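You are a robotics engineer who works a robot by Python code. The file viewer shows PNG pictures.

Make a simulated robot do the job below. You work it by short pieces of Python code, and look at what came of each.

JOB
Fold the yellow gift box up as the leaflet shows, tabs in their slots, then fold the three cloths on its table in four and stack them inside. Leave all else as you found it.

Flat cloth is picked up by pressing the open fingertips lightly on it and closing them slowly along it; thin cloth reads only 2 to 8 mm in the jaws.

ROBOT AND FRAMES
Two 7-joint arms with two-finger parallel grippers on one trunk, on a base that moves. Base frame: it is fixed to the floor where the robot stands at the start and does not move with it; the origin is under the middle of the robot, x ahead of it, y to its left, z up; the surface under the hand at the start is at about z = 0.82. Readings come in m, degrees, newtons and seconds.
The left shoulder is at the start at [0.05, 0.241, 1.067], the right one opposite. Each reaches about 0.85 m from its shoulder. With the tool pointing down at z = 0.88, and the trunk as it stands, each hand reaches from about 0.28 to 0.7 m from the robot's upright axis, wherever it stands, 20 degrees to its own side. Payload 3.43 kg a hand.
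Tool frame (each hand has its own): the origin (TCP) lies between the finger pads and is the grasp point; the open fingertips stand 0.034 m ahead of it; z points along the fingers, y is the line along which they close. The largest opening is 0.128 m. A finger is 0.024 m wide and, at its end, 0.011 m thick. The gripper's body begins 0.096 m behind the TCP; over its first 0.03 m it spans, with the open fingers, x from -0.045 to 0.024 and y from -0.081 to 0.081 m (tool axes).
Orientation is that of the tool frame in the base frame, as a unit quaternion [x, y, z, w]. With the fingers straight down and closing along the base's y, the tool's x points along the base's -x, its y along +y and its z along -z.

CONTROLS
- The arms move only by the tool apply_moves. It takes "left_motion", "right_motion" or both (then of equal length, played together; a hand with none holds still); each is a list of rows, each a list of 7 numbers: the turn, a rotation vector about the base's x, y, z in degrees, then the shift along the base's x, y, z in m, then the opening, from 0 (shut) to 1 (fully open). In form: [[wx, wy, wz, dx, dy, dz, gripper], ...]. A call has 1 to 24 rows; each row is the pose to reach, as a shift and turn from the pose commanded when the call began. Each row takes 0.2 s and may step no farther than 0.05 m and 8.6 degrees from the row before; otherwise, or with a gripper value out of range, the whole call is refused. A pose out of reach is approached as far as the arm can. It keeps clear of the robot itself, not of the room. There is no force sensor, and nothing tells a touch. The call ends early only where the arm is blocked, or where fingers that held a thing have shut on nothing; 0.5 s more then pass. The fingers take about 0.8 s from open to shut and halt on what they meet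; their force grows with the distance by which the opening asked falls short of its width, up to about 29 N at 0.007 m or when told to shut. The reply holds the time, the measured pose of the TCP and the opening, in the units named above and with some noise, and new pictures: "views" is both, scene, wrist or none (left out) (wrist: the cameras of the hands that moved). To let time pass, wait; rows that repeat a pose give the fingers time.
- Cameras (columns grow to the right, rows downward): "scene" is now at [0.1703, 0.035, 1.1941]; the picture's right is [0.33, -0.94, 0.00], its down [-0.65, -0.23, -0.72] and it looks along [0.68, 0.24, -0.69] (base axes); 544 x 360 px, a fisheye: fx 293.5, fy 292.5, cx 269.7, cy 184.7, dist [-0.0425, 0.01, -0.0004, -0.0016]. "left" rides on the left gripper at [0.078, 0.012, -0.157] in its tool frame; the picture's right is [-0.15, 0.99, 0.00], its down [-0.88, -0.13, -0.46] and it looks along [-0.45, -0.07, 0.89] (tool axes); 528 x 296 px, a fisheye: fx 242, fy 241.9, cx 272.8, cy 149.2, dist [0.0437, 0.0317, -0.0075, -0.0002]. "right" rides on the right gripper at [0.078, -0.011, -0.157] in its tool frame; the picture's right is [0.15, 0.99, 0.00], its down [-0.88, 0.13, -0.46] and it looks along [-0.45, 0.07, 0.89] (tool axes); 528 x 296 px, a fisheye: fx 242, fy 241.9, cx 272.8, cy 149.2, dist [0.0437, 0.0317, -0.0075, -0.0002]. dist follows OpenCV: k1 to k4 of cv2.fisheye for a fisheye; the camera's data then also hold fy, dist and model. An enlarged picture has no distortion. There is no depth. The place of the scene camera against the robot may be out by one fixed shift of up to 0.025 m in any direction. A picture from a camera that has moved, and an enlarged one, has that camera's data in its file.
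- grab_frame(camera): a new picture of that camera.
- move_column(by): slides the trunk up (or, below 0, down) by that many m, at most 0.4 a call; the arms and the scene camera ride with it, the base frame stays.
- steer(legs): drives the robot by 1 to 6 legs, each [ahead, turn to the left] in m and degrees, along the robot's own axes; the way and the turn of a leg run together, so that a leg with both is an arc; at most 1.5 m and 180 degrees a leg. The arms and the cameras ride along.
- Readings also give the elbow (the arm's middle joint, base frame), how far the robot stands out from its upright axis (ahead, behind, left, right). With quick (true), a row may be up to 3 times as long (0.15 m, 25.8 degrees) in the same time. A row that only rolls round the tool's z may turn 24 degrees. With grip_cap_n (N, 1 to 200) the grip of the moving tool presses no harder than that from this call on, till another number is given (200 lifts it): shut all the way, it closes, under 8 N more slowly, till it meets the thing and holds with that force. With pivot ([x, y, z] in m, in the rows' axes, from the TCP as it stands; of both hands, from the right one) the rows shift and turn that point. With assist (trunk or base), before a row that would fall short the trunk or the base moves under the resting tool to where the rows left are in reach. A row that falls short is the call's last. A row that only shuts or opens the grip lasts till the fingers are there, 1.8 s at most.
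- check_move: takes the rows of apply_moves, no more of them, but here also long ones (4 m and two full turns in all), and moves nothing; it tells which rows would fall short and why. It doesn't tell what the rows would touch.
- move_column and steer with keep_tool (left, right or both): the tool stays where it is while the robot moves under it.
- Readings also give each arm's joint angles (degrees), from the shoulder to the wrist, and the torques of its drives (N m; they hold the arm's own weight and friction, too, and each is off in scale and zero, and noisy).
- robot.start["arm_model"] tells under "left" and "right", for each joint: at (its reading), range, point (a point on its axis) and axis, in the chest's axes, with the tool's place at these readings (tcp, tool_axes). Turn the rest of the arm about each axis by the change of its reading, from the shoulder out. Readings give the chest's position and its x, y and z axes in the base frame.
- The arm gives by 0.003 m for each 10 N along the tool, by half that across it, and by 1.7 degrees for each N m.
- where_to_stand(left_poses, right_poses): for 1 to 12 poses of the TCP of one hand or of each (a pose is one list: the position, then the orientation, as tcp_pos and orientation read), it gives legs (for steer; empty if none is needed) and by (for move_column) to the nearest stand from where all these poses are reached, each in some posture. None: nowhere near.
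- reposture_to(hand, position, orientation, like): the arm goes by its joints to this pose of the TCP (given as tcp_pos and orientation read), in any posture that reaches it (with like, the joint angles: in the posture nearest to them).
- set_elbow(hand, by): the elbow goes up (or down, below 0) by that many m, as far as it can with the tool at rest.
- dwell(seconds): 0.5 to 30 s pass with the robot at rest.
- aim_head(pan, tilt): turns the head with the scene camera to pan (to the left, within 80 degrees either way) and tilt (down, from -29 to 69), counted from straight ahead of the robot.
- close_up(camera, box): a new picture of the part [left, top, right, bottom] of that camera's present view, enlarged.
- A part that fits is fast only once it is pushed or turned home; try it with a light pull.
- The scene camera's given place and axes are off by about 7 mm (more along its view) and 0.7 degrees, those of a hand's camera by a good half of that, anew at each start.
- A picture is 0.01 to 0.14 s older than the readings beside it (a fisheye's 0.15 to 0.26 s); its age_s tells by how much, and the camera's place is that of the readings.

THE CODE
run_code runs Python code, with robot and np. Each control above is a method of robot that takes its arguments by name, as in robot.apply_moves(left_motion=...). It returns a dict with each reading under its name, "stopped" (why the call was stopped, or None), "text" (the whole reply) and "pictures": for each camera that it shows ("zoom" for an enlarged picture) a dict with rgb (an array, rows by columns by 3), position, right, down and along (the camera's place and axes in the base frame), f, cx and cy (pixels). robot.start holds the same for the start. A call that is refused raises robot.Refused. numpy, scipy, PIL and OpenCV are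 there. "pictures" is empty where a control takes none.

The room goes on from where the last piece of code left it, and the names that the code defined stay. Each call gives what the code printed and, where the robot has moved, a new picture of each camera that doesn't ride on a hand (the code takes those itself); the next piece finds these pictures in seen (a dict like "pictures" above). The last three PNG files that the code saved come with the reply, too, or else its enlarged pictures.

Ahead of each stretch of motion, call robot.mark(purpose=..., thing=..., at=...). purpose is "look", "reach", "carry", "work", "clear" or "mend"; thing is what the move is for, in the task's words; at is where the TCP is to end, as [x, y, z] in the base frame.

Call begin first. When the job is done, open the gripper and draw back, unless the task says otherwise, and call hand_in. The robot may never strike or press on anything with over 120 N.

Request:
begin()

```text
The code runs in /workdir/runs/start0.
t: 0.0
left_tcp_pos: [0.3482, 0.27, 1.034]
left_orientation: [-0.001, 1.0, 0.0, 0.0]
left_finger_gap: 0.1281
left_joint angles: [-20.3, 127.5, 45.8, 115.0, -50.2, 91.3, -133.0]
left_joint torques: [7.42, 5.2, 4.68, -3.43, -0.02, 0.04, 0.0]
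left_elbow: [0.132, 0.478, 1.25]
right_tcp_pos: [0.4338, -0.0774, 1.0197]
right_orientation: [0.0, 1.0, 0.0, 0.0]
right_finger_gap: 0.1281
right_joint angles: [119.1, 23.3, -93.9, 90.6, -63.2, 97.3, -111.9]
right_joint torques: [11.91, 0.5, 5.55, -2.61, 0.11, 0.02, 0.02]
right_elbow: [0.306, -0.3459, 1.208]
trunk travel left (down, up): [-0.239, 0.162]
robot x, y, heading: [0.0026, 0.0017, -0.2]
stands out: [0.48, 0.28, 0.55, 0.41]
chest position: [-0.0, -0.0, 1.0674]
chest axes: [[1.0, 0.0, 0.0], [0.0, 1.0, 0.0], [0.0, 0.0, 1.0]]
head pan, tilt: [19.2, 43.7]
at 0 s; pictures: scene
```

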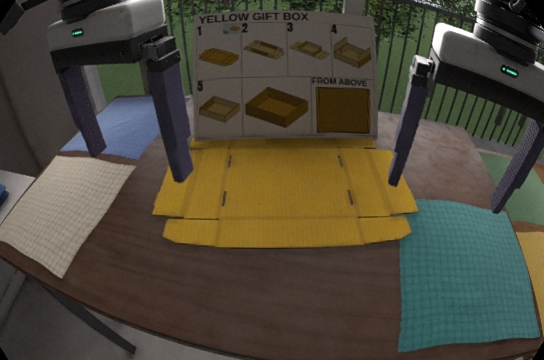

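```python
import numpy as np, cv2
from PIL import Image
print(robot.start.keys())
print(robot.start['arm_model'])
def save(p,name):
    Image.fromarray(p['rgb']).save(name)
r=robot.close_up(camera='scene',box=[185,5,385,145])
print(r['text'])
save(r['pictures']['zoom'],'leaf.png')
print({k:v for k,v in r['pictures']['zoom'].items() if k!='rgb'}, r['pictures']['zoom']['rgb'].shape)
r=robot.close_up(camera='scene',box=[140,125,430,260])
save(r['pictures']['zoom'],'box.png')
```

```text
dict_keys(['stopped', 'text', 't', 'left_tcp_pos', 'left_orientation', 'left_finger_gap', 'left_joint angles', 'left_joint torques', 'left_elbow', 'right_tcp_pos', 'right_orientation', 'right_finger_gap', 'right_joint angles', 'right_joint torques', 'right_elbow', 'trunk travel left (down, up)', 'robot x, y, heading', 'stands out', 'chest position', 'chest axes', 'head pan, tilt', 'pictures', 'arm_model'])
{'left': {'at': [-20.3, 127.47, 45.8, 115.0, -50.18, 91.34, -132.99], 'range': [[-66.0, 170.0], [-23.0, 147.0], [-147.0, 147.0], [2.0, 144.0], [-164.0, 164.0], [-115.0, 115.0], [-172.0, 172.0]], 'point': [[0.05, 0.1767, 0.0], [0.05, 0.2411, 0.0], [0.0696, 0.315, 0.0531], [0.1324, 0.4785, 0.1827], [0.209, 0.419, 0.1978], [0.3482, 0.27, 0.2025], [0.3482, 0.27, 0.1475]], 'axis': [[0.0, -1.0, 0.0], [0.9379, 0.0, -0.3469], [-0.211, -0.7937, -0.5706], [0.4804, 0.4241, -0.7677], [-0.6824, 0.7306, -0.0234], [0.7308, 0.6826, 0.0004], [-0.0002, -0.0003, 1.0]], 'slides': [False, False, False, False, False, False, False], 'tcp': [0.3482, 0.2701, -0.0335], 'tool_axes': [[-1.0, -0.001, -0.0002], [-0.001, 1.0, 0.0003], [0.0002, 0.0003, -1.0]]}, 'right': {'at': [119.06, 23.33, -93.9, 90.58, -63.24, 97.35, -111.94], 'range': [[-66.0, 170.0], [-23.0, 147.0], [-147.0, 147.0], [2.0, 144.0], [-164.0, 164.0],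 [-115.0, 115.0], [-172.0, 172.0]], 'point': [[0.05, -0.1768, 0.0], [0.05, -0.2412, 0.0], [0.1246, -0.278, 0.0415], [0.3064, -0.3456, 0.1409], [0.3581, -0.265, 0.1621], [0.4336, -0.0773, 0.1882], [0.4336, -0.0773, 0.1332]], 'axis': [[0.0, -1.0, 0.0], [0.4857, 0.0, -0.8741], [0.8027, -0.396, 0.446], [-0.461, 0.0624, 0.8852], [0.3703, 0.9201, 0.128], [-0.9277, 0.3734, -0.0009], [0.0008, -0.0003, -1.0]], 'slides': [False, False, False, False, False, False, False], 'tcp': [0.4338, -0.0774, -0.0478], 'tool_axes': [[-1.0, -0.0002, -0.0008], [-0.0002, 1.0, -0.0003], [0.0008, -0.0003, -1.0]]}}
2.19 times; it has an f, cx and cy of its own
{'position': array([0.1703, 0.035 , 1.1941]), 'right': array([ 0.3295, -0.9442,  0.    ]), 'down': array([-0.6527, -0.2277, -0.7226]), 'along': array([ 0.6823,  0.2381, -0.6912]), 'f': 641.4, 'cx': 225.5, 'cy': 564.7, 'age_s': 0.193} (544, 544, 3)
at 0 s; pictures: leaf.png, box.png
```

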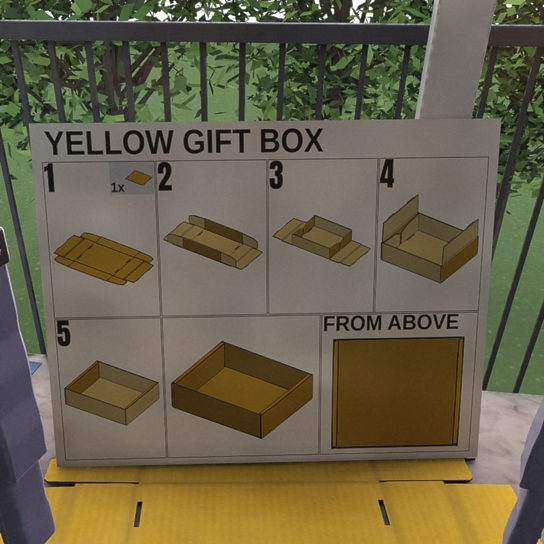

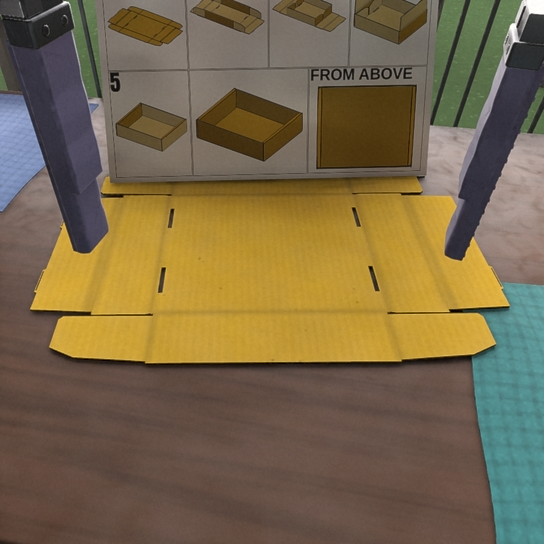

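```python
ims=[]
for i,b in enumerate([[195,25,245,75],[240,25,290,75],[285,25,335,75],[328,25,378,75],[195,78,245,128],[243,75,313,135]]):
    r=robot.close_up(camera='scene',box=b)
    ims.append(r['pictures']['zoom']['rgb'])
print([i.shape for i in ims])
Image.fromarray(np.hstack(ims[:2])).save('a.png')
Image.fromarray(np.hstack(ims[2:4])).save('b.png')
Image.fromarray(np.hstack(ims[4:6])).save('c.png')
```

```text
[(544, 544, 3), (544, 544, 3), (544, 544, 3), (544, 544, 3), (544, 544, 3), (544, 544, 3)]
at 0 s; pictures: a.png, b.png, c.png
```

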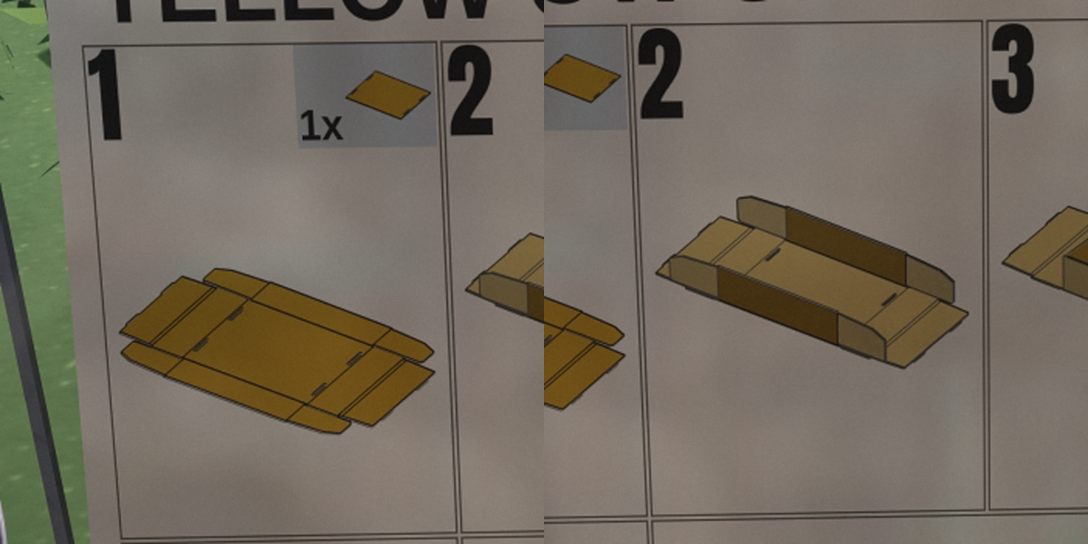

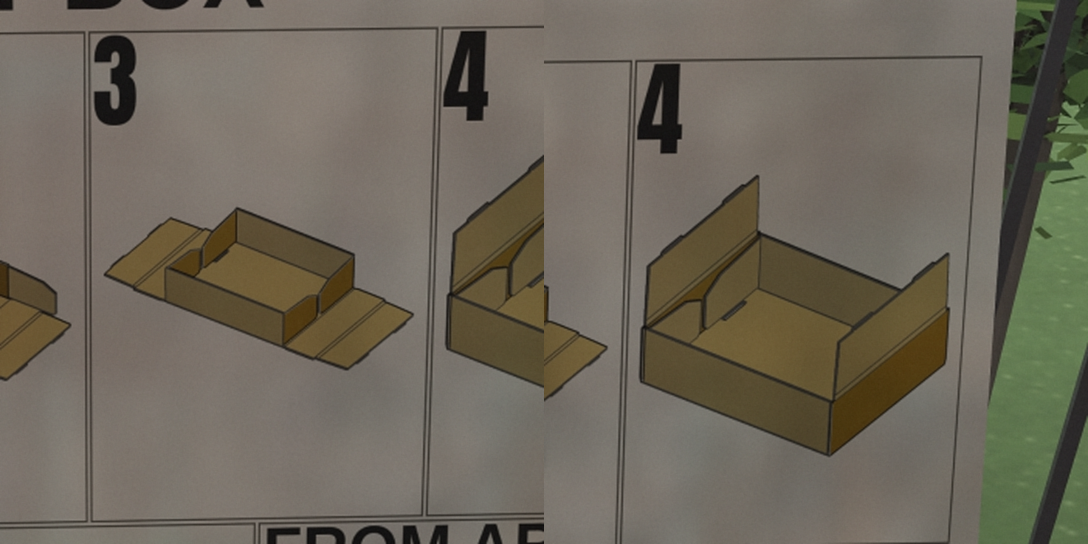

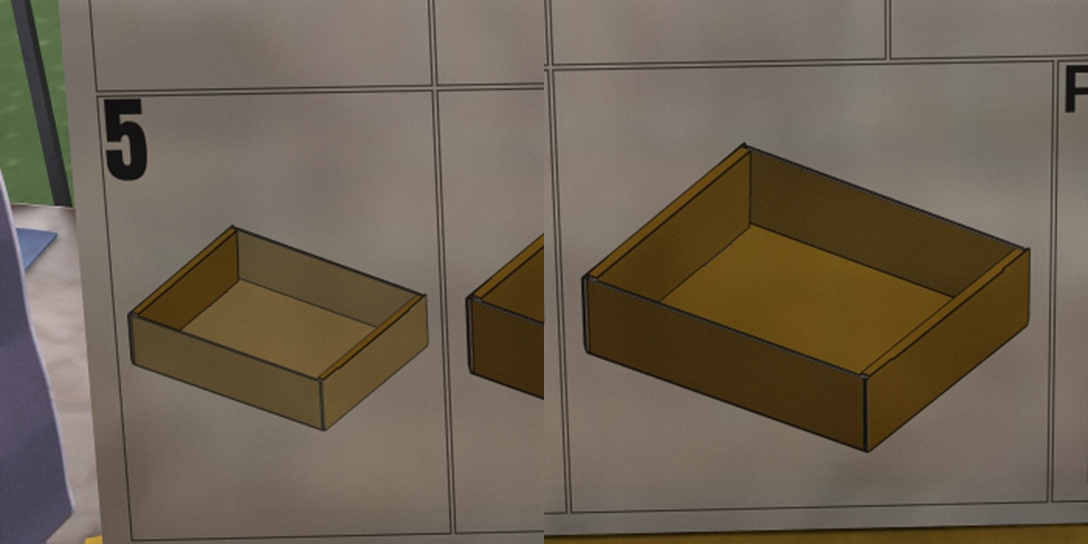

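```python
P0={}
for c in ['scene','left','right']:
    r=robot.grab_frame(camera=c)
    P0[c]=r['pictures'][c]
    print(c,{k:v for k,v in P0[c].items() if k!='rgb'})
    Image.fromarray(P0[c]['rgb']).resize((P0[c]['rgb'].shape[1]*2,P0[c]['rgb'].shape[0]*2),Image.LANCZOS).save(c+'.png')
```

```text
scene {'position': array([0.1703, 0.035 , 1.1941]), 'right': array([ 0.3295, -0.9442,  0.    ]), 'down': array([-0.6527, -0.2277, -0.7226]), 'along': array([ 0.6823,  0.2381, -0.6912]), 'f': 293.5, 'cx': 269.7, 'cy': 184.7, 'fy': 292.5, 'dist': array([-0.0425,  0.01  , -0.0004, -0.0016]), 'model': 'fisheye', 'age_s': 0.193}
left {'position': array([0.2699, 0.2818, 1.1899]), 'right': array([ 1.448e-01,  9.895e-01, -5.000e-04]), 'down': array([ 0.8806, -0.1286,  0.4562]), 'along': array([ 0.4513, -0.0665, -0.8899]), 'f': 242.0, 'cx': 272.8, 'cy': 149.2, 'fy': 241.9, 'dist': array([ 0.0437,  0.0317, -0.0075, -0.0002]), 'model': 'fisheye', 'age_s': 0.197}
right {'position': array([ 0.3565, -0.0892,  1.1756]), 'right': array([-0.1472,  0.9891, -0.0014]), 'down': array([0.8798, 0.1316, 0.4567]), 'along': array([ 0.4518,  0.066 , -0.8897]), 'f': 242.0, 'cx': 272.8, 'cy': 149.2, 'fy': 241.9, 'dist': array([ 0.0437,  0.0317, -0.0075, -0.0002]), 'model': 'fisheye', 'age_s': 0.248}
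at 0 s; pictures: scene.png, left.png, right.png
```

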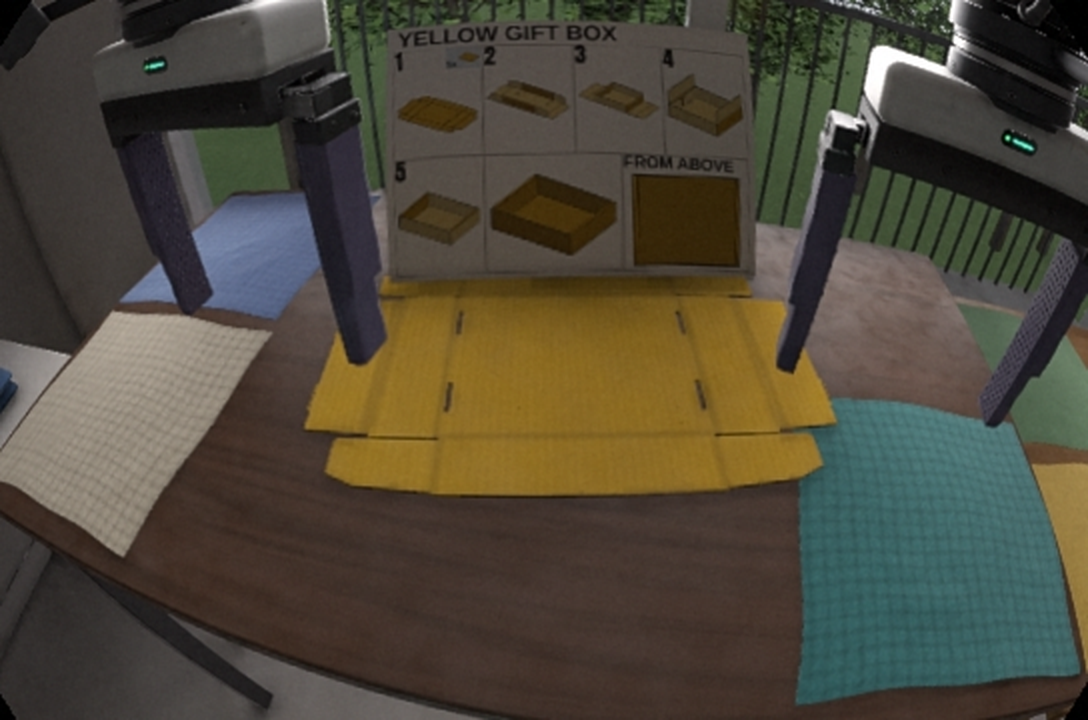

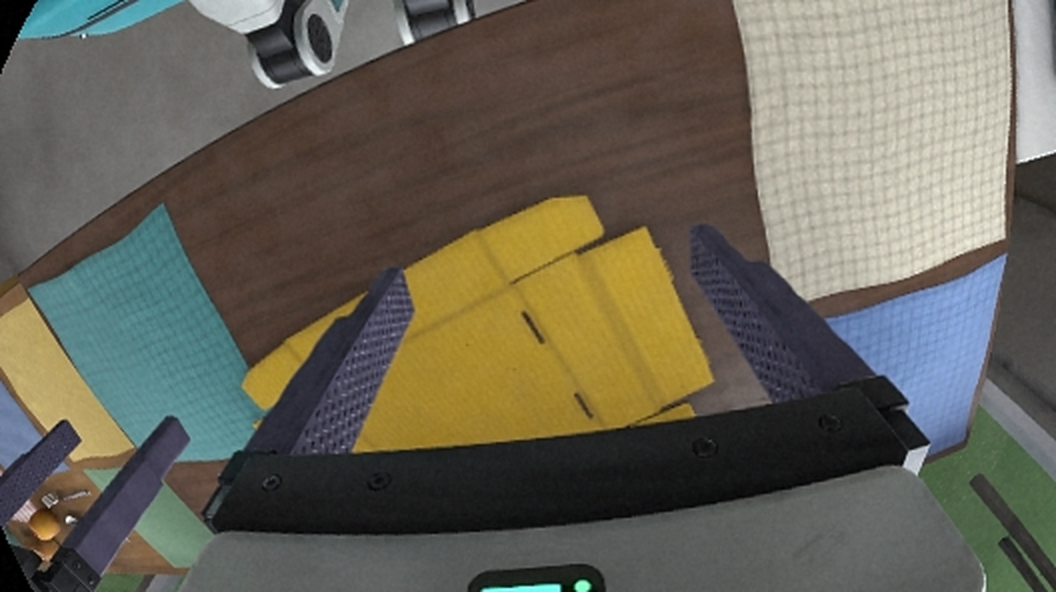

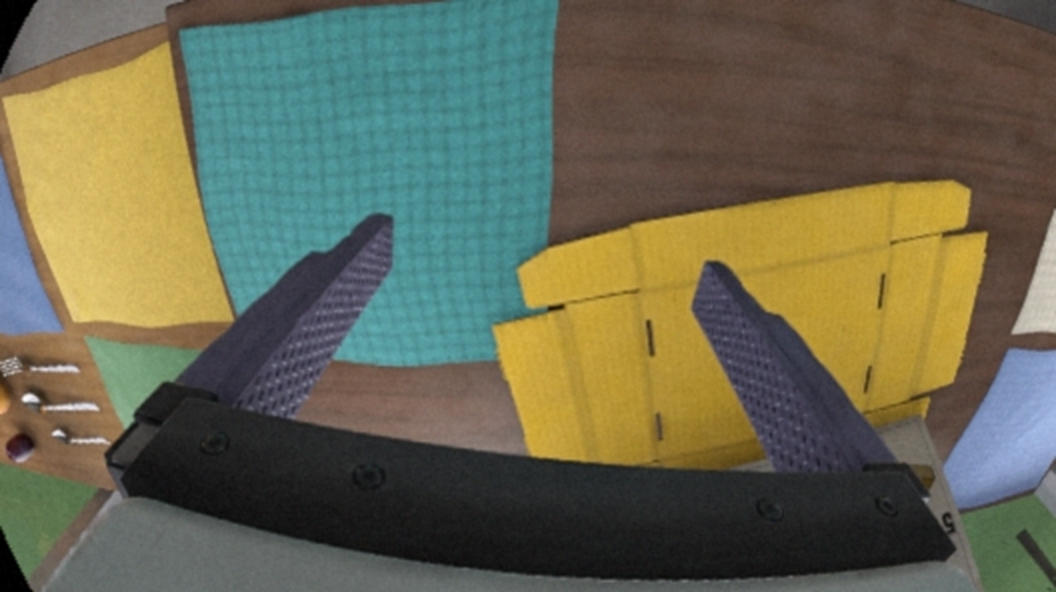

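```python
from scipy.spatial.transform import Rotation as Rot
def proj(p,X):
    X=np.asarray(X,float); sh=X.shape[:-1]; X=X.reshape(-1,3)
    d=X-p['position']
    x=d@p['right']; y=d@p['down']; z=d@p['along']
    if p.get('model')=='fisheye':
        r=np.hypot(x,y); th=np.arctan2(r,z); k=p['dist']
        td=th*(1+k[0]*th**2+k[1]*th**4+k[2]*th**6+k[3]*th**8)
        s=td/np.maximum(r,1e-9)
        u=p['f']*x*s+p['cx']; v=p['fy']*y*s+p['cy']
        u=np.where(th>1.45,-1e4,u)
    else:
        u=p['f']*x/z+p['cx']; v=p.get('fy',p['f'])*y/z+p['cy']
        u=np.where(z<=0,-1e4,u)
    return np.stack([u,v],-1).reshape(sh+(2,))
def ray(p,uv):
    u,v=uv
    a=(u-p['cx'])/p['f']; b=(v-p['cy'])/p.get('fy',p['f'])
    if p.get('model')=='fisheye':
        td=np.hypot(a,b); k=p['dist']; th=td
        for _ in range(30):
            f=th*(1+k[0]*th**2+k[1]*th**4+k[2]*th**6+k[3]*th**8)-td
            df=1+3*k[0]*th**2+5*k[1]*th**4+7*k[2]*th**6+9*k[3]*th**8
            th-=f/df
        s=np.sin(th)/max(td,1e-9)
        d=a*s*p['right']+b*s*p['down']+np.cos(th)*p['along']
    else:
        d=a*p['right']+b*p['down']+p['along']
    return d/np.linalg.norm(d)
def hit(p,uv,z):
    d=ray(p,uv); t=(z-p['position'][2])/d[2]; return p['position']+t*d
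def tri(obs):
    A=np.zeros((3,3)); b=np.zeros(3)
    for p,uv in obs:
        d=ray(p,uv); M=np.eye(3)-np.outer(d,d); A+=M; b+=M@p['position']
    X=np.linalg.solve(A,b)
    res=[np.linalg.norm((np.eye(3)-np.outer(ray(p,uv),ray(p,uv)))@(X-p['position'])) for p,uv in obs]
    return X,res
def ortho(p,z,xr=(0.1,0.95),yr=(-0.55,0.8),res=0.00125,grid=0.1):
    xs=np.arange(xr[1],xr[0],-res); ys=np.arange(yr[1],yr[0],-res)
    X,Y=np.meshgrid(xs,ys,indexing='ij')
    uv=proj(p,np.stack([X,Y,np.full_like(X,z)],-1)).astype(np.float32)
    im=cv2.remap(p['rgb'],uv[...,0],uv[...,1],cv2.INTER_CUBIC).copy()
    if grid:
        for gx in np.arange(np.ceil(xr[0]/grid)*grid,xr[1],grid):
            r_=int(round((xr[1]-gx)/res)); cv2.line(im,(0,r_),(12,r_),(255,0,0),1); cv2.putText(im,'%.2f'%gx,(14,r_+4),0,0.4,(255,255,255),1)
            for gy in np.arange(np.ceil(yr[0]/grid)*grid,yr[1],grid):
                c_=int(round((yr[1]-gy)/res)); cv2.drawMarker(im,(c_,r_),(255,0,0),cv2.MARKER_CROSS,7,1)
        for gy in np.arange(np.ceil(yr[0]/grid)*grid,yr[1],grid):
            c_=int(round((yr[1]-gy)/res)); cv2.putText(im,'%.2f'%gy,(c_-15,12),0,0.4,(255,255,255),1)
    return im
for c in P0: Image.fromarray(ortho(P0[c],0.82)).save('o_'+c+'.png')
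```

```text
at 0 s; pictures: o_scene.png, o_left.png, o_right.png
```

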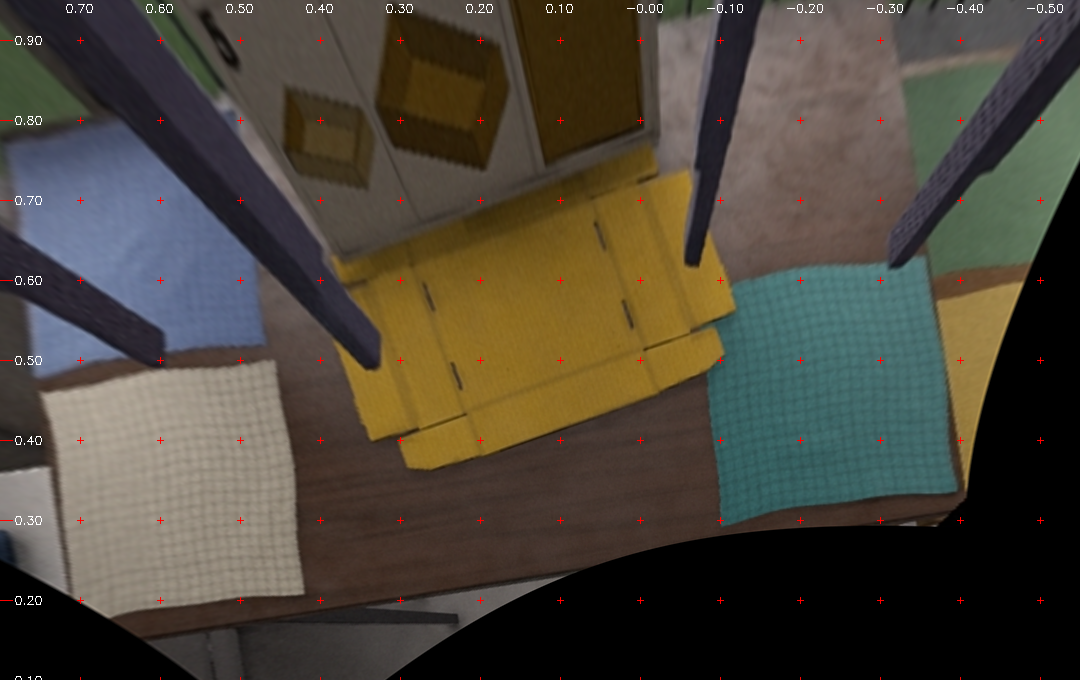

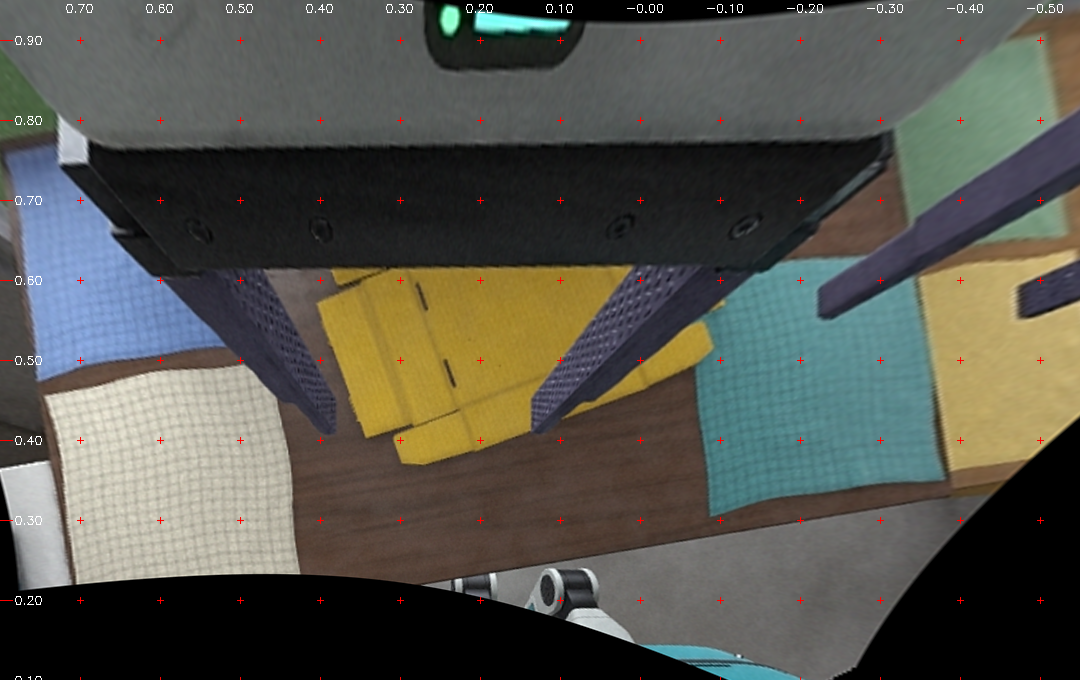

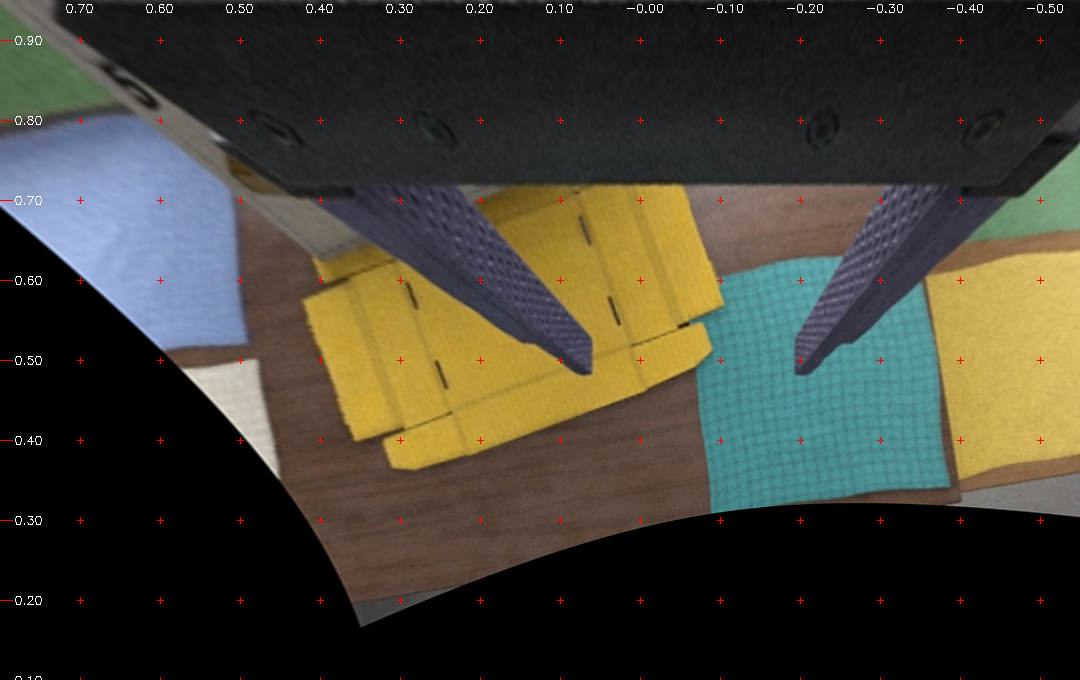

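```python
Z={}
def zoom(cam,box,name=None):
    r=robot.close_up(camera=cam,box=box); p=r['pictures']['zoom']
    if name: Z[name]=p
    return p
a=zoom('scene',[145,125,255,255],'sL'); b=zoom('scene',[320,120,430,250],'sR')
Image.fromarray(np.hstack([a['rgb'],b['rgb']])).save('a.png')
a=zoom('left',[230,85,370,225],'lL'); 
b=zoom('right',[235,105,365,235],'rR'); c=zoom('right',[400,80,510,250],'rL')
print(a['rgb'].shape,b['rgb'].shape,c['rgb'].shape)
Image.fromarray(a['rgb']).save('b.png')
Image.fromarray(np.hstack([b['rgb'],c['rgb']])).save('c.png')
```

```text
(528, 528, 3) (528, 528, 3) (528, 528, 3)
at 0 s; pictures: a.png, b.png, c.png
```

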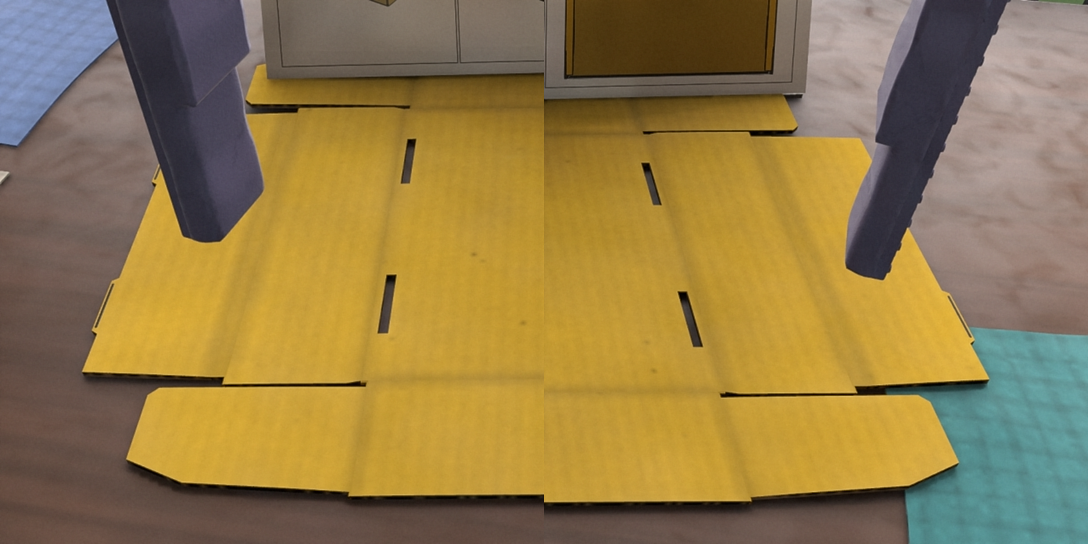

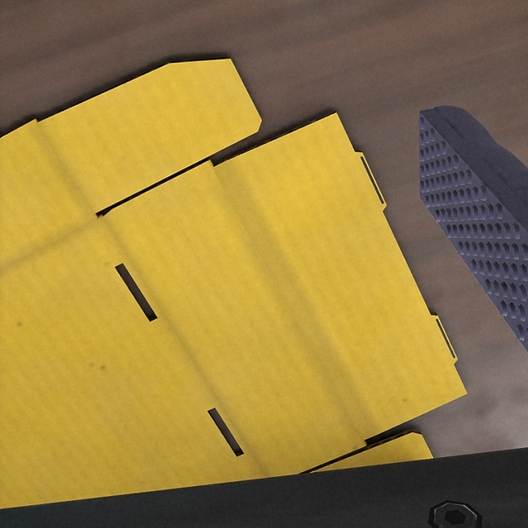

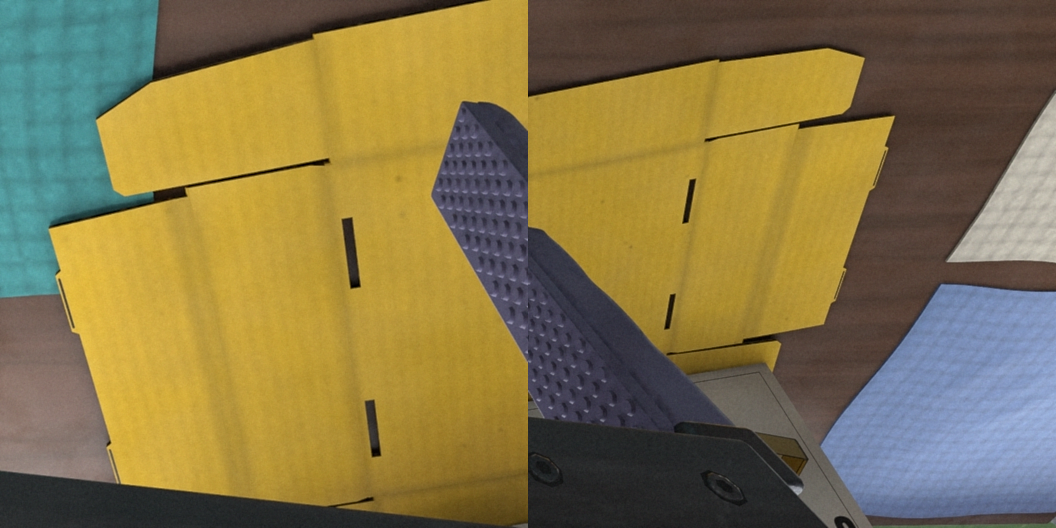

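```python
obs={
'slotLn_n':[('sL',(384,333)),('lL',(119,265)),('rL',(164,180))],
'slotLn_f':[('sL',(391,275)),('lL',(153,320)),('rL',(159,223))],
'slotLf_n':[('sL',(406,183)),('lL',(212,409)),('rL',(144,294))],
'slotLf_f':[('sL',(411,140)),('lL',(240,455)),('rL',(141,328))],
'slotRn_n':[('sR',(154,346)),('rR',(347,219))],
'slotRn_f':[('sR',(140,292)),('rR',(356,288))],
'slotRf_n':[('sR',(113,205)),('rR',(370,401))],
'slotRf_f':[('sR',(102,163)),('rR',(376,456))],
'leafBL':[('sL',(267,78)),('rL',(238,364))],
'endL_n':[('sL',(83,372)),('lL',(337,113)),('rL',(366,116))],
'earLn_tip':[('sL',(127,459)),('lL',(231,59)),('rL',(336,57))],
'wallLn':[('sL',(348,492)),('lL',(37,120)),('rL',(191,60))],
'endR_n':[('sR',(444,379)),('rR',(50,228))],
'earRn_tip':[('sR',(414,463)),('rR',(97,119))],
'wallRn':[('sR',(207,501)),('rR',(313,35))],
'earLf':[('sL',(247,103)),('lL',(421,434)),('rL',(250,341))],
}
for k,o in obs.items():
    X,res=tri([(Z[n],uv) for n,uv in o]); print(k,X.round(4),np.round(res,4), end=' | ')
    w=[(Z[n],uv) for n,uv in o if n[0]!='s']
    if len(w)==2:
        X,res=tri(w); print(X.round(4),np.round(res,4),end='')
    print()
a=zoom('scene',[180,120,220,160],'sLL'); b=zoom('scene',[350,120,390,160],'sLR')
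Image.fromarray(np.hstack([a['rgb'],b['rgb']])).save('a.png')
a=zoom('right',[420,175,500,255],'rLL'); Image.fromarray(a['rgb']).save('b.png')
```

```text
slotLn_n [0.464  0.2302 0.8237] [0.0103 0.004  0.0071] | [0.4629 0.2344 0.8296] [0. 0.]
slotLn_f [0.4966 0.2422 0.8261] [0.0105 0.004  0.0072] | [0.4953 0.2464 0.8319] [0.0003 0.0003]
slotLf_n [0.5598 0.2648 0.8247] [0.0104 0.004  0.0072] | [0.5579 0.2691 0.8294] [0.0014 0.0014]
slotLf_f [0.5911 0.2763 0.8273] [0.0109 0.0041 0.0074] | [0.589  0.2806 0.8324] [0.0014 0.0014]
slotRn_n [0.5282 0.0147 0.8395] [0.0081 0.0081] | 
slotRn_f [0.5588 0.0256 0.8427] [0.0085 0.0085] | 
slotRf_n [0.6172 0.0472 0.8443] [0.0083 0.0083] | 
slotRf_f [0.6475 0.0579 0.8465] [0.0081 0.0081] | 
leafBL [0.5988 0.3566 0.8447] [0.007 0.007] | 
endL_n [0.3993 0.3405 0.8261] [0.0088 0.0038 0.006 ] | [0.3989 0.3418 0.8331] [0.0009 0.0009]
earLn_tip [0.3675 0.2962 0.8249] [0.0088 0.0048 0.0061] | [0.3675 0.2982 0.8319] [0.002 0.002]
wallLn [0.3834 0.206  0.8229] [0.0093 0.005  0.0064] | [0.3832 0.21   0.8287] [0.0021 0.0021]
endR_n [ 0.5528 -0.1087  0.8367] [0.0086 0.0086] | 
earRn_tip [ 0.5011 -0.095   0.8345] [0.0083 0.0083] | 
wallRn [ 0.4542 -0.0164  0.8339] [0.0079 0.0079] | 
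earLf [0.5907 0.3754 0.8274] [0.0096 0.0037 0.0065] | [0.5886 0.3784 0.8322] [0.0013 0.0013]
at 0 s; pictures: a.png, b.png
```

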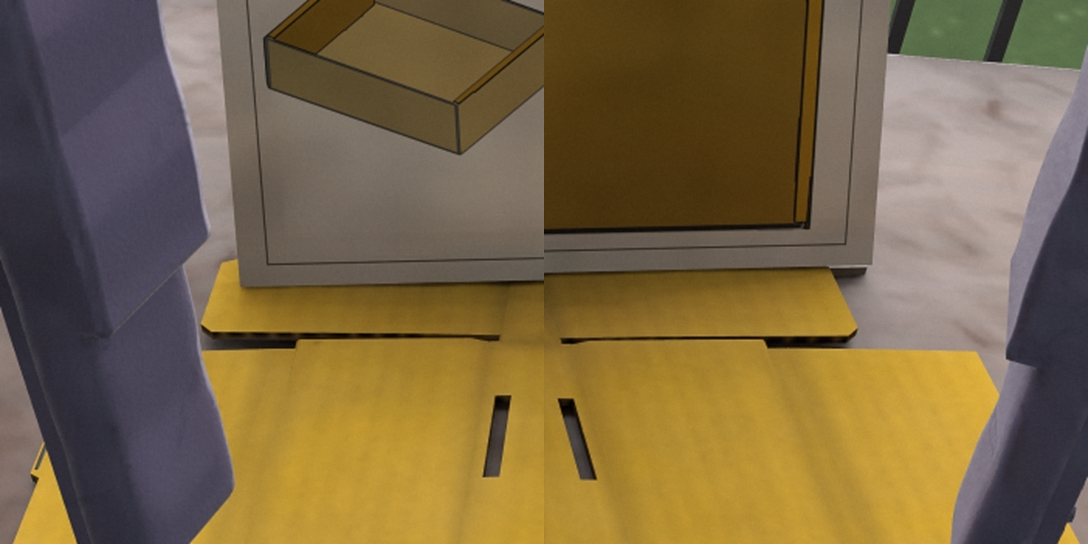

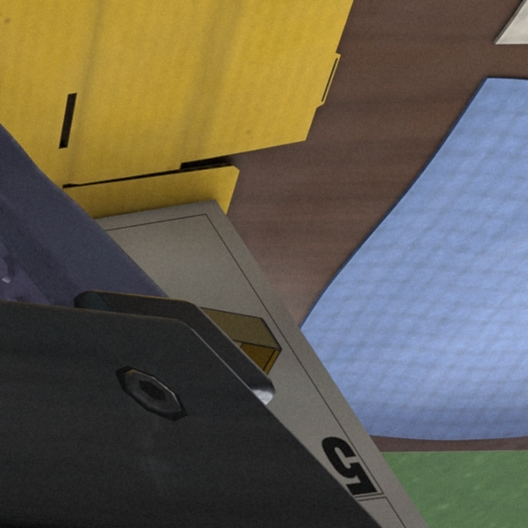

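```python
S0=robot.start
def tool(r,h):
    return np.array(r[h+'_tcp_pos']),Rot.from_quat(r[h+'_orientation']).as_matrix()
def tips(r,h):
    p,R=tool(r,h); g=r[h+'_finger_gap']/2
    return {(sy,sx):p+R@np.array([sx*0.012,sy*g,0.034]) for sy in(-1,1) for sx in(-1,1)}
ims=[]
for i,(h,sy) in enumerate([('left',1),('left',-1),('right',1),('right',-1)]):
    T=tips(S0,h); c=proj(P0['scene'],(T[(sy,1)]+T[(sy,-1)])/2)
    cx=min(max(c[0],30),514)
    p=zoom('scene',[int(cx-30),int(c[1]-35),int(cx+30),int(c[1]+25)],'f%d'%i)
    im=p['rgb'].copy()
    for sx in(-1,1):
        u=proj(p,T[(sy,sx)]); cv2.drawMarker(im,(int(u[0]),int(u[1])),(255,0,0) if sx>0 else (0,255,0),cv2.MARKER_CROSS,9,1)
    ims.append(im)
Image.fromarray(np.vstack([np.hstack(ims[:2]),np.hstack(ims[2:])])).save('a.png')
ims=[]
for i,(h,sy) in enumerate([('left',-1),('left',1),('right',-1),('right',1)]):
    T=tips(S0,h); c=proj(P0[h],(T[(sy,1)]+T[(sy,-1)])/2)
    p=zoom(h,[int(c[0]-35),int(c[1]-30),int(c[0]+35),int(c[1]+40)],'w%d'%i)
    im=p['rgb'].copy()
    for sx in(-1,1):
        u=proj(p,T[(sy,sx)]); cv2.drawMarker(im,(int(u[0]),int(u[1])),(255,0,0) if sx>0 else (0,255,0),cv2.MARKER_CROSS,9,1)
    ims.append(im)
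Image.fromarray(np.vstack([np.hstack(ims[:2]),np.hstack(ims[2:])])).save('b.png')
```

```text
at 0 s; pictures: a.png, b.png
```

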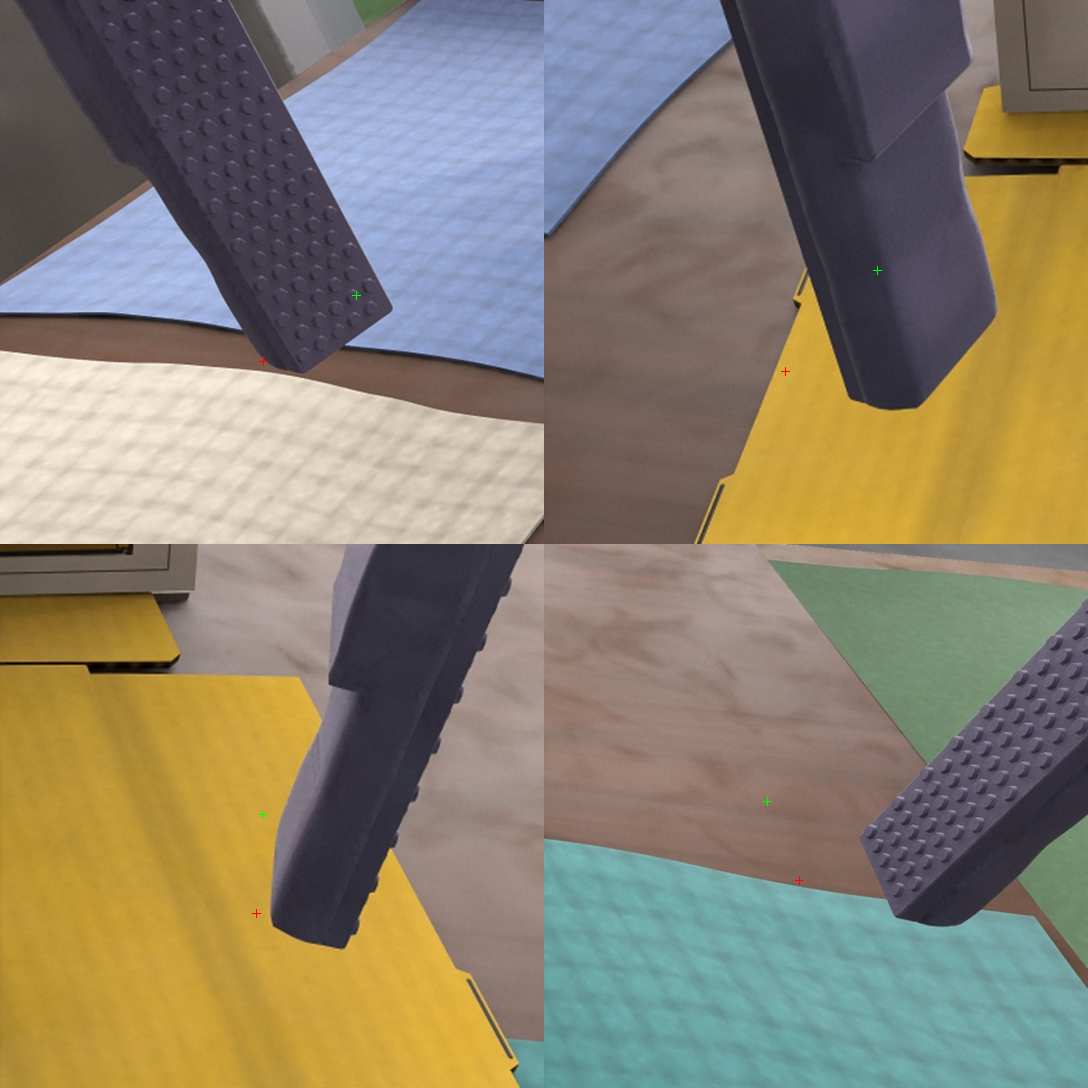

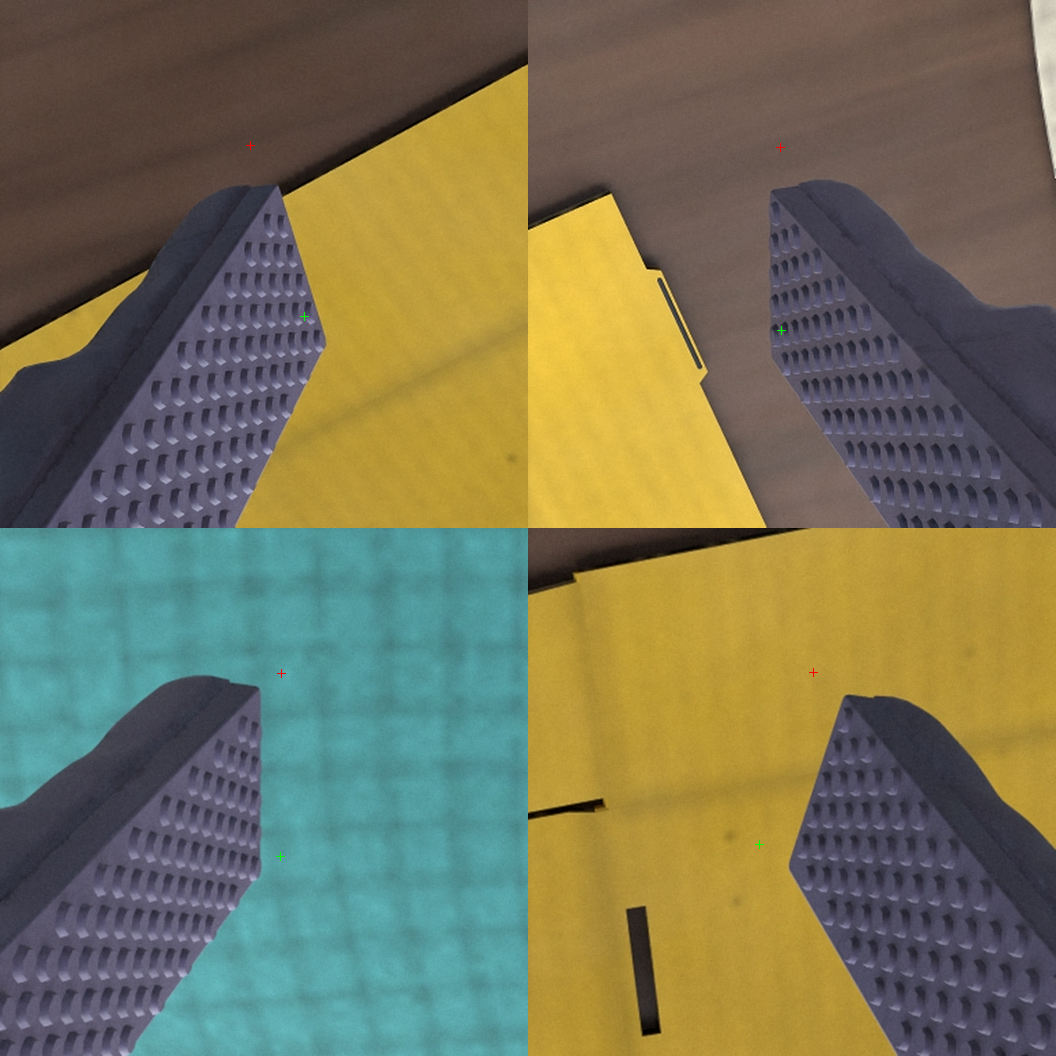

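```python
from scipy.optimize import least_squares
for n in Z: Z[n]['cam']={'s':'scene','f':'scene','l':'left','r':'right'}.get(n[0]) or ('left' if n in('w0','w1') else 'right')
for c in P0: P0[c]['cam']=c
def corr(p,par):
    # par: 6 numbers, shift (scene: base axes; wrist: camera axes) and turn (camera axes)
    Rc=np.stack([p['right'],p['down'],p['along']],1)
    U,_,Vt=np.linalg.svd(Rc); Rc=U@Vt
    q=dict(p)
    q['position']=p['position']+Rc@par[:3]
    Rn=Rc@Rot.from_rotvec(par[3:6]).as_matrix()
    q['right'],q['down'],q['along']=Rn[:,0],Rn[:,1],Rn[:,2]
    return q
fobs=[('f0','left',1,1,(303,373)),('f0','left',1,-1,(392,309)),('f1','left',-1,1,(305,398)),('f2','right',1,1,(347,404)),('f3','right',-1,1,(352,373)),('f3','right',-1,-1,(317,294)),
('w0','left',-1,1,(278,186)),('w0','left',-1,-1,(326,342)),('w1','left',1,1,(243,190)),('w1','left',1,-1,(244,355)),
('w2','right',-1,1,(259,160)),('w2','right',-1,-1,(261,347)),('w3','right',1,1,(318,167)),('w3','right',1,-1,(261,338))]
keys=[k for k in obs if k!='leafBL']
def unpack(x): return {'scene':x[0:6],'left':x[6:12],'right':x[12:18]},x[18:21],x[21],x[22:].reshape(-1,2)
def resid(x):
    C,fg,zb,XY=unpack(x); r=[]
    for k,xy in zip(keys,XY):
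        for n,uv in obs[k]:
            p=corr(Z[n],C[Z[n]['cam']]); r+=list((proj(p,[xy[0],xy[1],zb])-uv)/p['f']/0.0012)
    for n,h,sy,sx,uv in fobs:
        p=corr(Z[n],C[Z[n]['cam']]); t,R=tool(S0,h)
        X=t+R@np.array([sx*(0.012+fg[0]),sy*(0.064+fg[1]),0.034+fg[2]])
        r+=list((proj(p,X)-uv)/p['f']/0.003)
    r+=list(C['scene'][:3]/0.015)+list(C['scene'][3:]/0.008)
    for h in('left','right'): r+=list(C[h][:3]/0.003)+list(C[h][3:]/0.005)
    r+=list(fg/0.001)
    return np.array(r)
x0=np.r_[np.zeros(21),0.825,np.array([tri([(Z[n],uv) for n,uv in obs[k]])[0][:2] for k in keys]).ravel()]
s=least_squares(resid,x0,x_scale=0.01)
C,fg,zb,XY=unpack(s.x)
print(s.cost,len(s.fun),{k:v.round(4) for k,v in C.items()},fg,zb)
cov=np.linalg.inv(s.jac.T@s.jac); print('sd',np.sqrt(np.diag(cov))[:24].round(4))
for k,xy in zip(keys,XY): print(k,xy.round(4))
print(tri([(corr(Z[n],C[Z[n]['cam']]),uv) for n,uv in obs['leafBL']]))
```

```text
28.23269323143411 125 {'scene': array([-0.0071, -0.0046,  0.0068,  0.0008, -0.0109, -0.0055]), 'left': array([-0.0011, -0.0027, -0.0079,  0.0041,  0.0003, -0.001 ]), 'right': array([-0.0012, -0.0014,  0.0073,  0.0068,  0.0028,  0.0012])} [-0.00045689  0.00063143 -0.00015172] 0.8235343796917394
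sd [0.0013 0.0012 0.0008 0.0027 0.0027 0.0012 0.0009 0.0008 0.0012 0.0028
 0.0037 0.0024 0.0006 0.0007 0.0012 0.0024 0.0021 0.0015 0.0002 0.0003
 0.0009 0.0014 0.0008 0.0007]
slotLn_n [0.4618 0.233 ]
slotLn_f [0.4954 0.2462]
slotLf_n [0.5578 0.2682]
slotLf_f [0.5908 0.2815]
slotRn_n [0.539  0.0237]
slotRn_f [0.573  0.0359]
slotRf_n [0.6353 0.0591]
slotRf_f [0.6693 0.071 ]
endL_n [0.3977 0.3447]
earLn_tip [0.3655 0.2993]
wallLn [0.3811 0.2081]
endR_n [ 0.5624 -0.1029]
earRn_tip [ 0.5083 -0.089 ]
wallRn [ 0.4601 -0.0094]
earLf [0.5907 0.3813]
(array([0.61408841, 0.38255057, 0.82491046]), [np.float64(0.0004581173697953579), np.float64(0.0004581173697954057)])
at 0 s; pictures: none, as the robot has not moved
```

```python
CAL=C
def cz(cam,box,name=None):
    p=corr(zoom(cam,box),CAL[cam]); p['cam']=cam
    if name: Z[name]=p
    return p
def gf(cam):
    p=corr(robot.grab_frame(camera=cam)['pictures'][cam],CAL[cam]); p['cam']=cam; return p
def gam(im,g=0.6): return (255*(im/255.)**g).astype(np.uint8)
a=cz('scene',[186,128,206,148],'a1'); b=cz('scene',[365,128,385,148],'a2')
Image.fromarray(gam(np.hstack([a['rgb'],b['rgb']]))).save('a.png')
a=cz('right',[445,195,480,230],'a3'); b=cz('right',[330,205,400,250],'a4'); Image.fromarray(gam(np.hstack([a['rgb'],b['rgb']]))).save('b.png')
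a=cz('scene',[180,0,390,160],'a5'); Image.fromarray(gam(a['rgb'])).save('c.png')
```

```text
at 0 s; pictures: a.png, b.png, c.png
```

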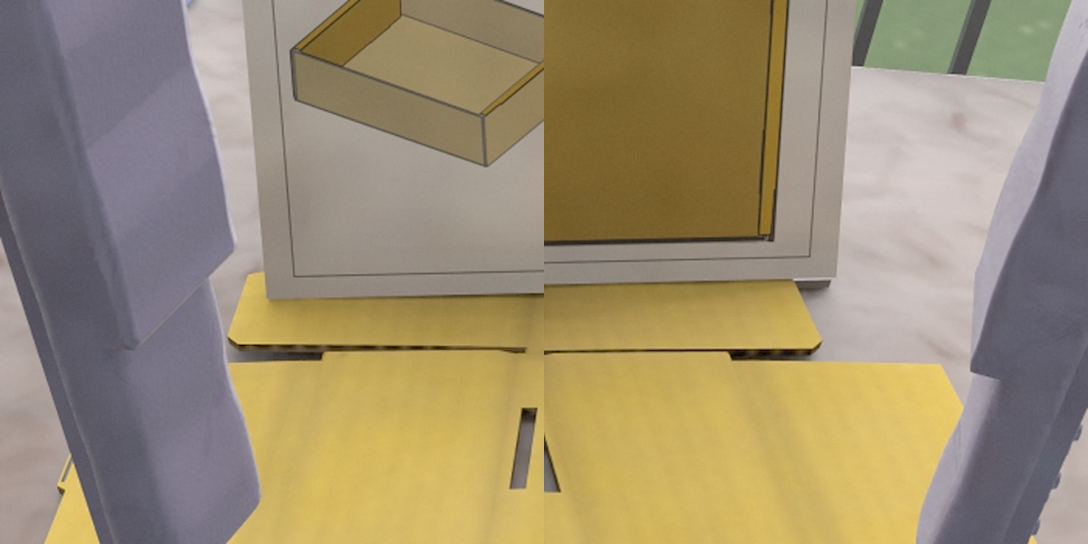

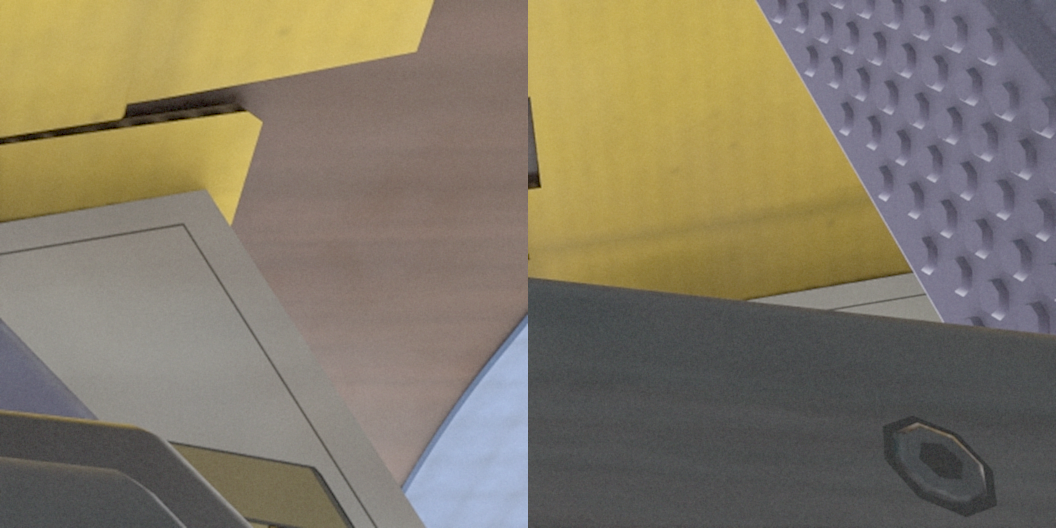

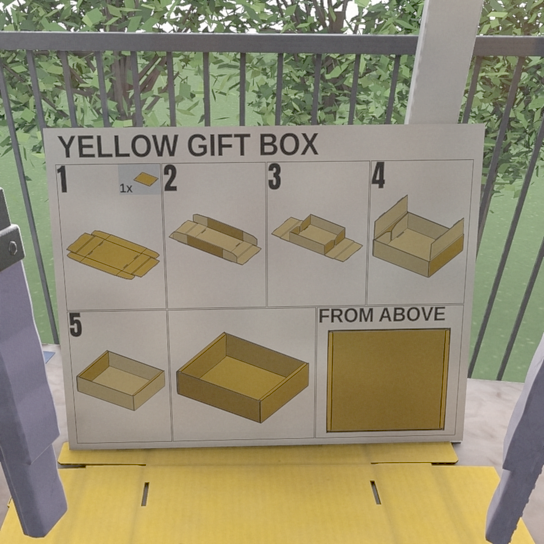

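```python
def frame(c,ang):
    a=np.radians(ang); v=np.array([np.cos(a),np.sin(a),0]); u=np.array([-np.sin(a),np.cos(a),0])
    return dict(c=np.array([c[0],c[1],0.]),u=u,v=v,ang=ang)
def W(F,u,v,z): return F['c']+F['u']*u+F['v']*v+np.array([0,0,z])
def toF(F,X): d=np.asarray(X)-F['c']; return np.array([d@F['u'],d@F['v'],d[2]])
def orthoF(ps,F,z,ur=(-0.28,0.28),vr=(-0.18,0.18),res=0.0005,grid=0.05):
    us=np.arange(ur[1],ur[0],-res); vs=np.arange(vr[1],vr[0],-res)
    V,U=np.meshgrid(vs,us,indexing='ij')
    X=F['c']+U[...,None]*F['u']+V[...,None]*F['v']+np.array([0,0,z])
    im=np.zeros(U.shape+(3,),np.uint8)
    for p in (ps if isinstance(ps,list) else [ps]):
        uv=proj(p,X).astype(np.float32); h,w=p['rgb'].shape[:2]
        m=(uv[...,0]>1)&(uv[...,0]<w-2)&(uv[...,1]>1)&(uv[...,1]<h-2)
        t=cv2.remap(p['rgb'],uv[...,0],uv[...,1],cv2.INTER_CUBIC); im[m]=t[m]
    if grid:
        for gv in np.arange(np.ceil(vr[0]/grid)*grid,vr[1],grid):
            r_=int(round((vr[1]-gv)/res)); cv2.putText(im,'%.2f'%gv,(2,r_+4),0,0.4,(255,255,255),1)
            for gu in np.arange(np.ceil(ur[0]/grid)*grid,ur[1],grid):
                c_=int(round((ur[1]-gu)/res)); cv2.drawMarker(im,(c_,r_),(255,0,0),cv2.MARKER_CROSS,7,1)
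        for gu in np.arange(np.ceil(ur[0]/grid)*grid,ur[1],grid):
            c_=int(round((ur[1]-gu)/res)); cv2.putText(im,'%.2f'%gu,(c_-15,12),0,0.4,(255,255,255),1)
    return im
pts=dict(zip(keys,XY))
L=(pts['slotLn_n']+pts['slotLn_f']+pts['slotLf_n']+pts['slotLf_f'])/4; R_=(pts['slotRn_n']+pts['slotRn_f']+pts['slotRf_n']+pts['slotRf_f'])/4
d=L-R_; ang=np.degrees(np.arctan2(-d[0],d[1])); F0=frame((L+R_)/2,ang); print(F0,np.linalg.norm(d))
for k in keys: print(k,toF(F0,np.r_[pts[k],0]).round(4))
ps=[corr(Z[n],CAL['scene']) for n in('sL','sR')]
mid=cz('scene',[215,125,345,255])
Image.fromarray(orthoF([mid]+ps,F0,0.8235)).save('a.png')
Image.fromarray(orthoF([corr(Z['rR'],CAL['right']),corr(Z['lL'],CAL['left'])],F0,0.8235)).save('b.png')
sc=gf('scene')
Image.fromarray(ortho(sc,0.821)).save('c.png')
```

```text
{'c': array([0.56528894, 0.15230377, 0.        ]), 'u': array([-0.34718715,  0.93779586,  0.        ]), 'v': array([0.93779586, 0.34718715, 0.        ]), 'ang': np.float64(20.315365028886326)} 0.22370055609684106
slotLn_n [ 0.1116 -0.069   0.    ]
slotLn_f [ 0.1123 -0.033   0.    ]
slotLf_n [0.1113 0.0332 0.    ]
slotLf_f [0.1122 0.0688 0.    ]
slotRn_n [-0.1115 -0.0694  0.    ]
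slotRn_f [-0.1118 -0.0332  0.    ]
slotRf_n [-0.1117  0.0333  0.    ]
slotRf_f [-0.1123  0.0693  0.    ]
endL_n [ 0.2386 -0.0903  0.    ]
earLn_tip [ 0.2072 -0.1363  0.    ]
wallLn [ 0.1162 -0.1533  0.    ]
endR_n [-0.2384 -0.0913  0.    ]
earRn_tip [-0.2066 -0.1372  0.    ]
wallRn [-0.1151 -0.1547  0.    ]
earLf [0.2059 0.1033 0.    ]
at 0 s; pictures: a.png, b.png, c.png
```

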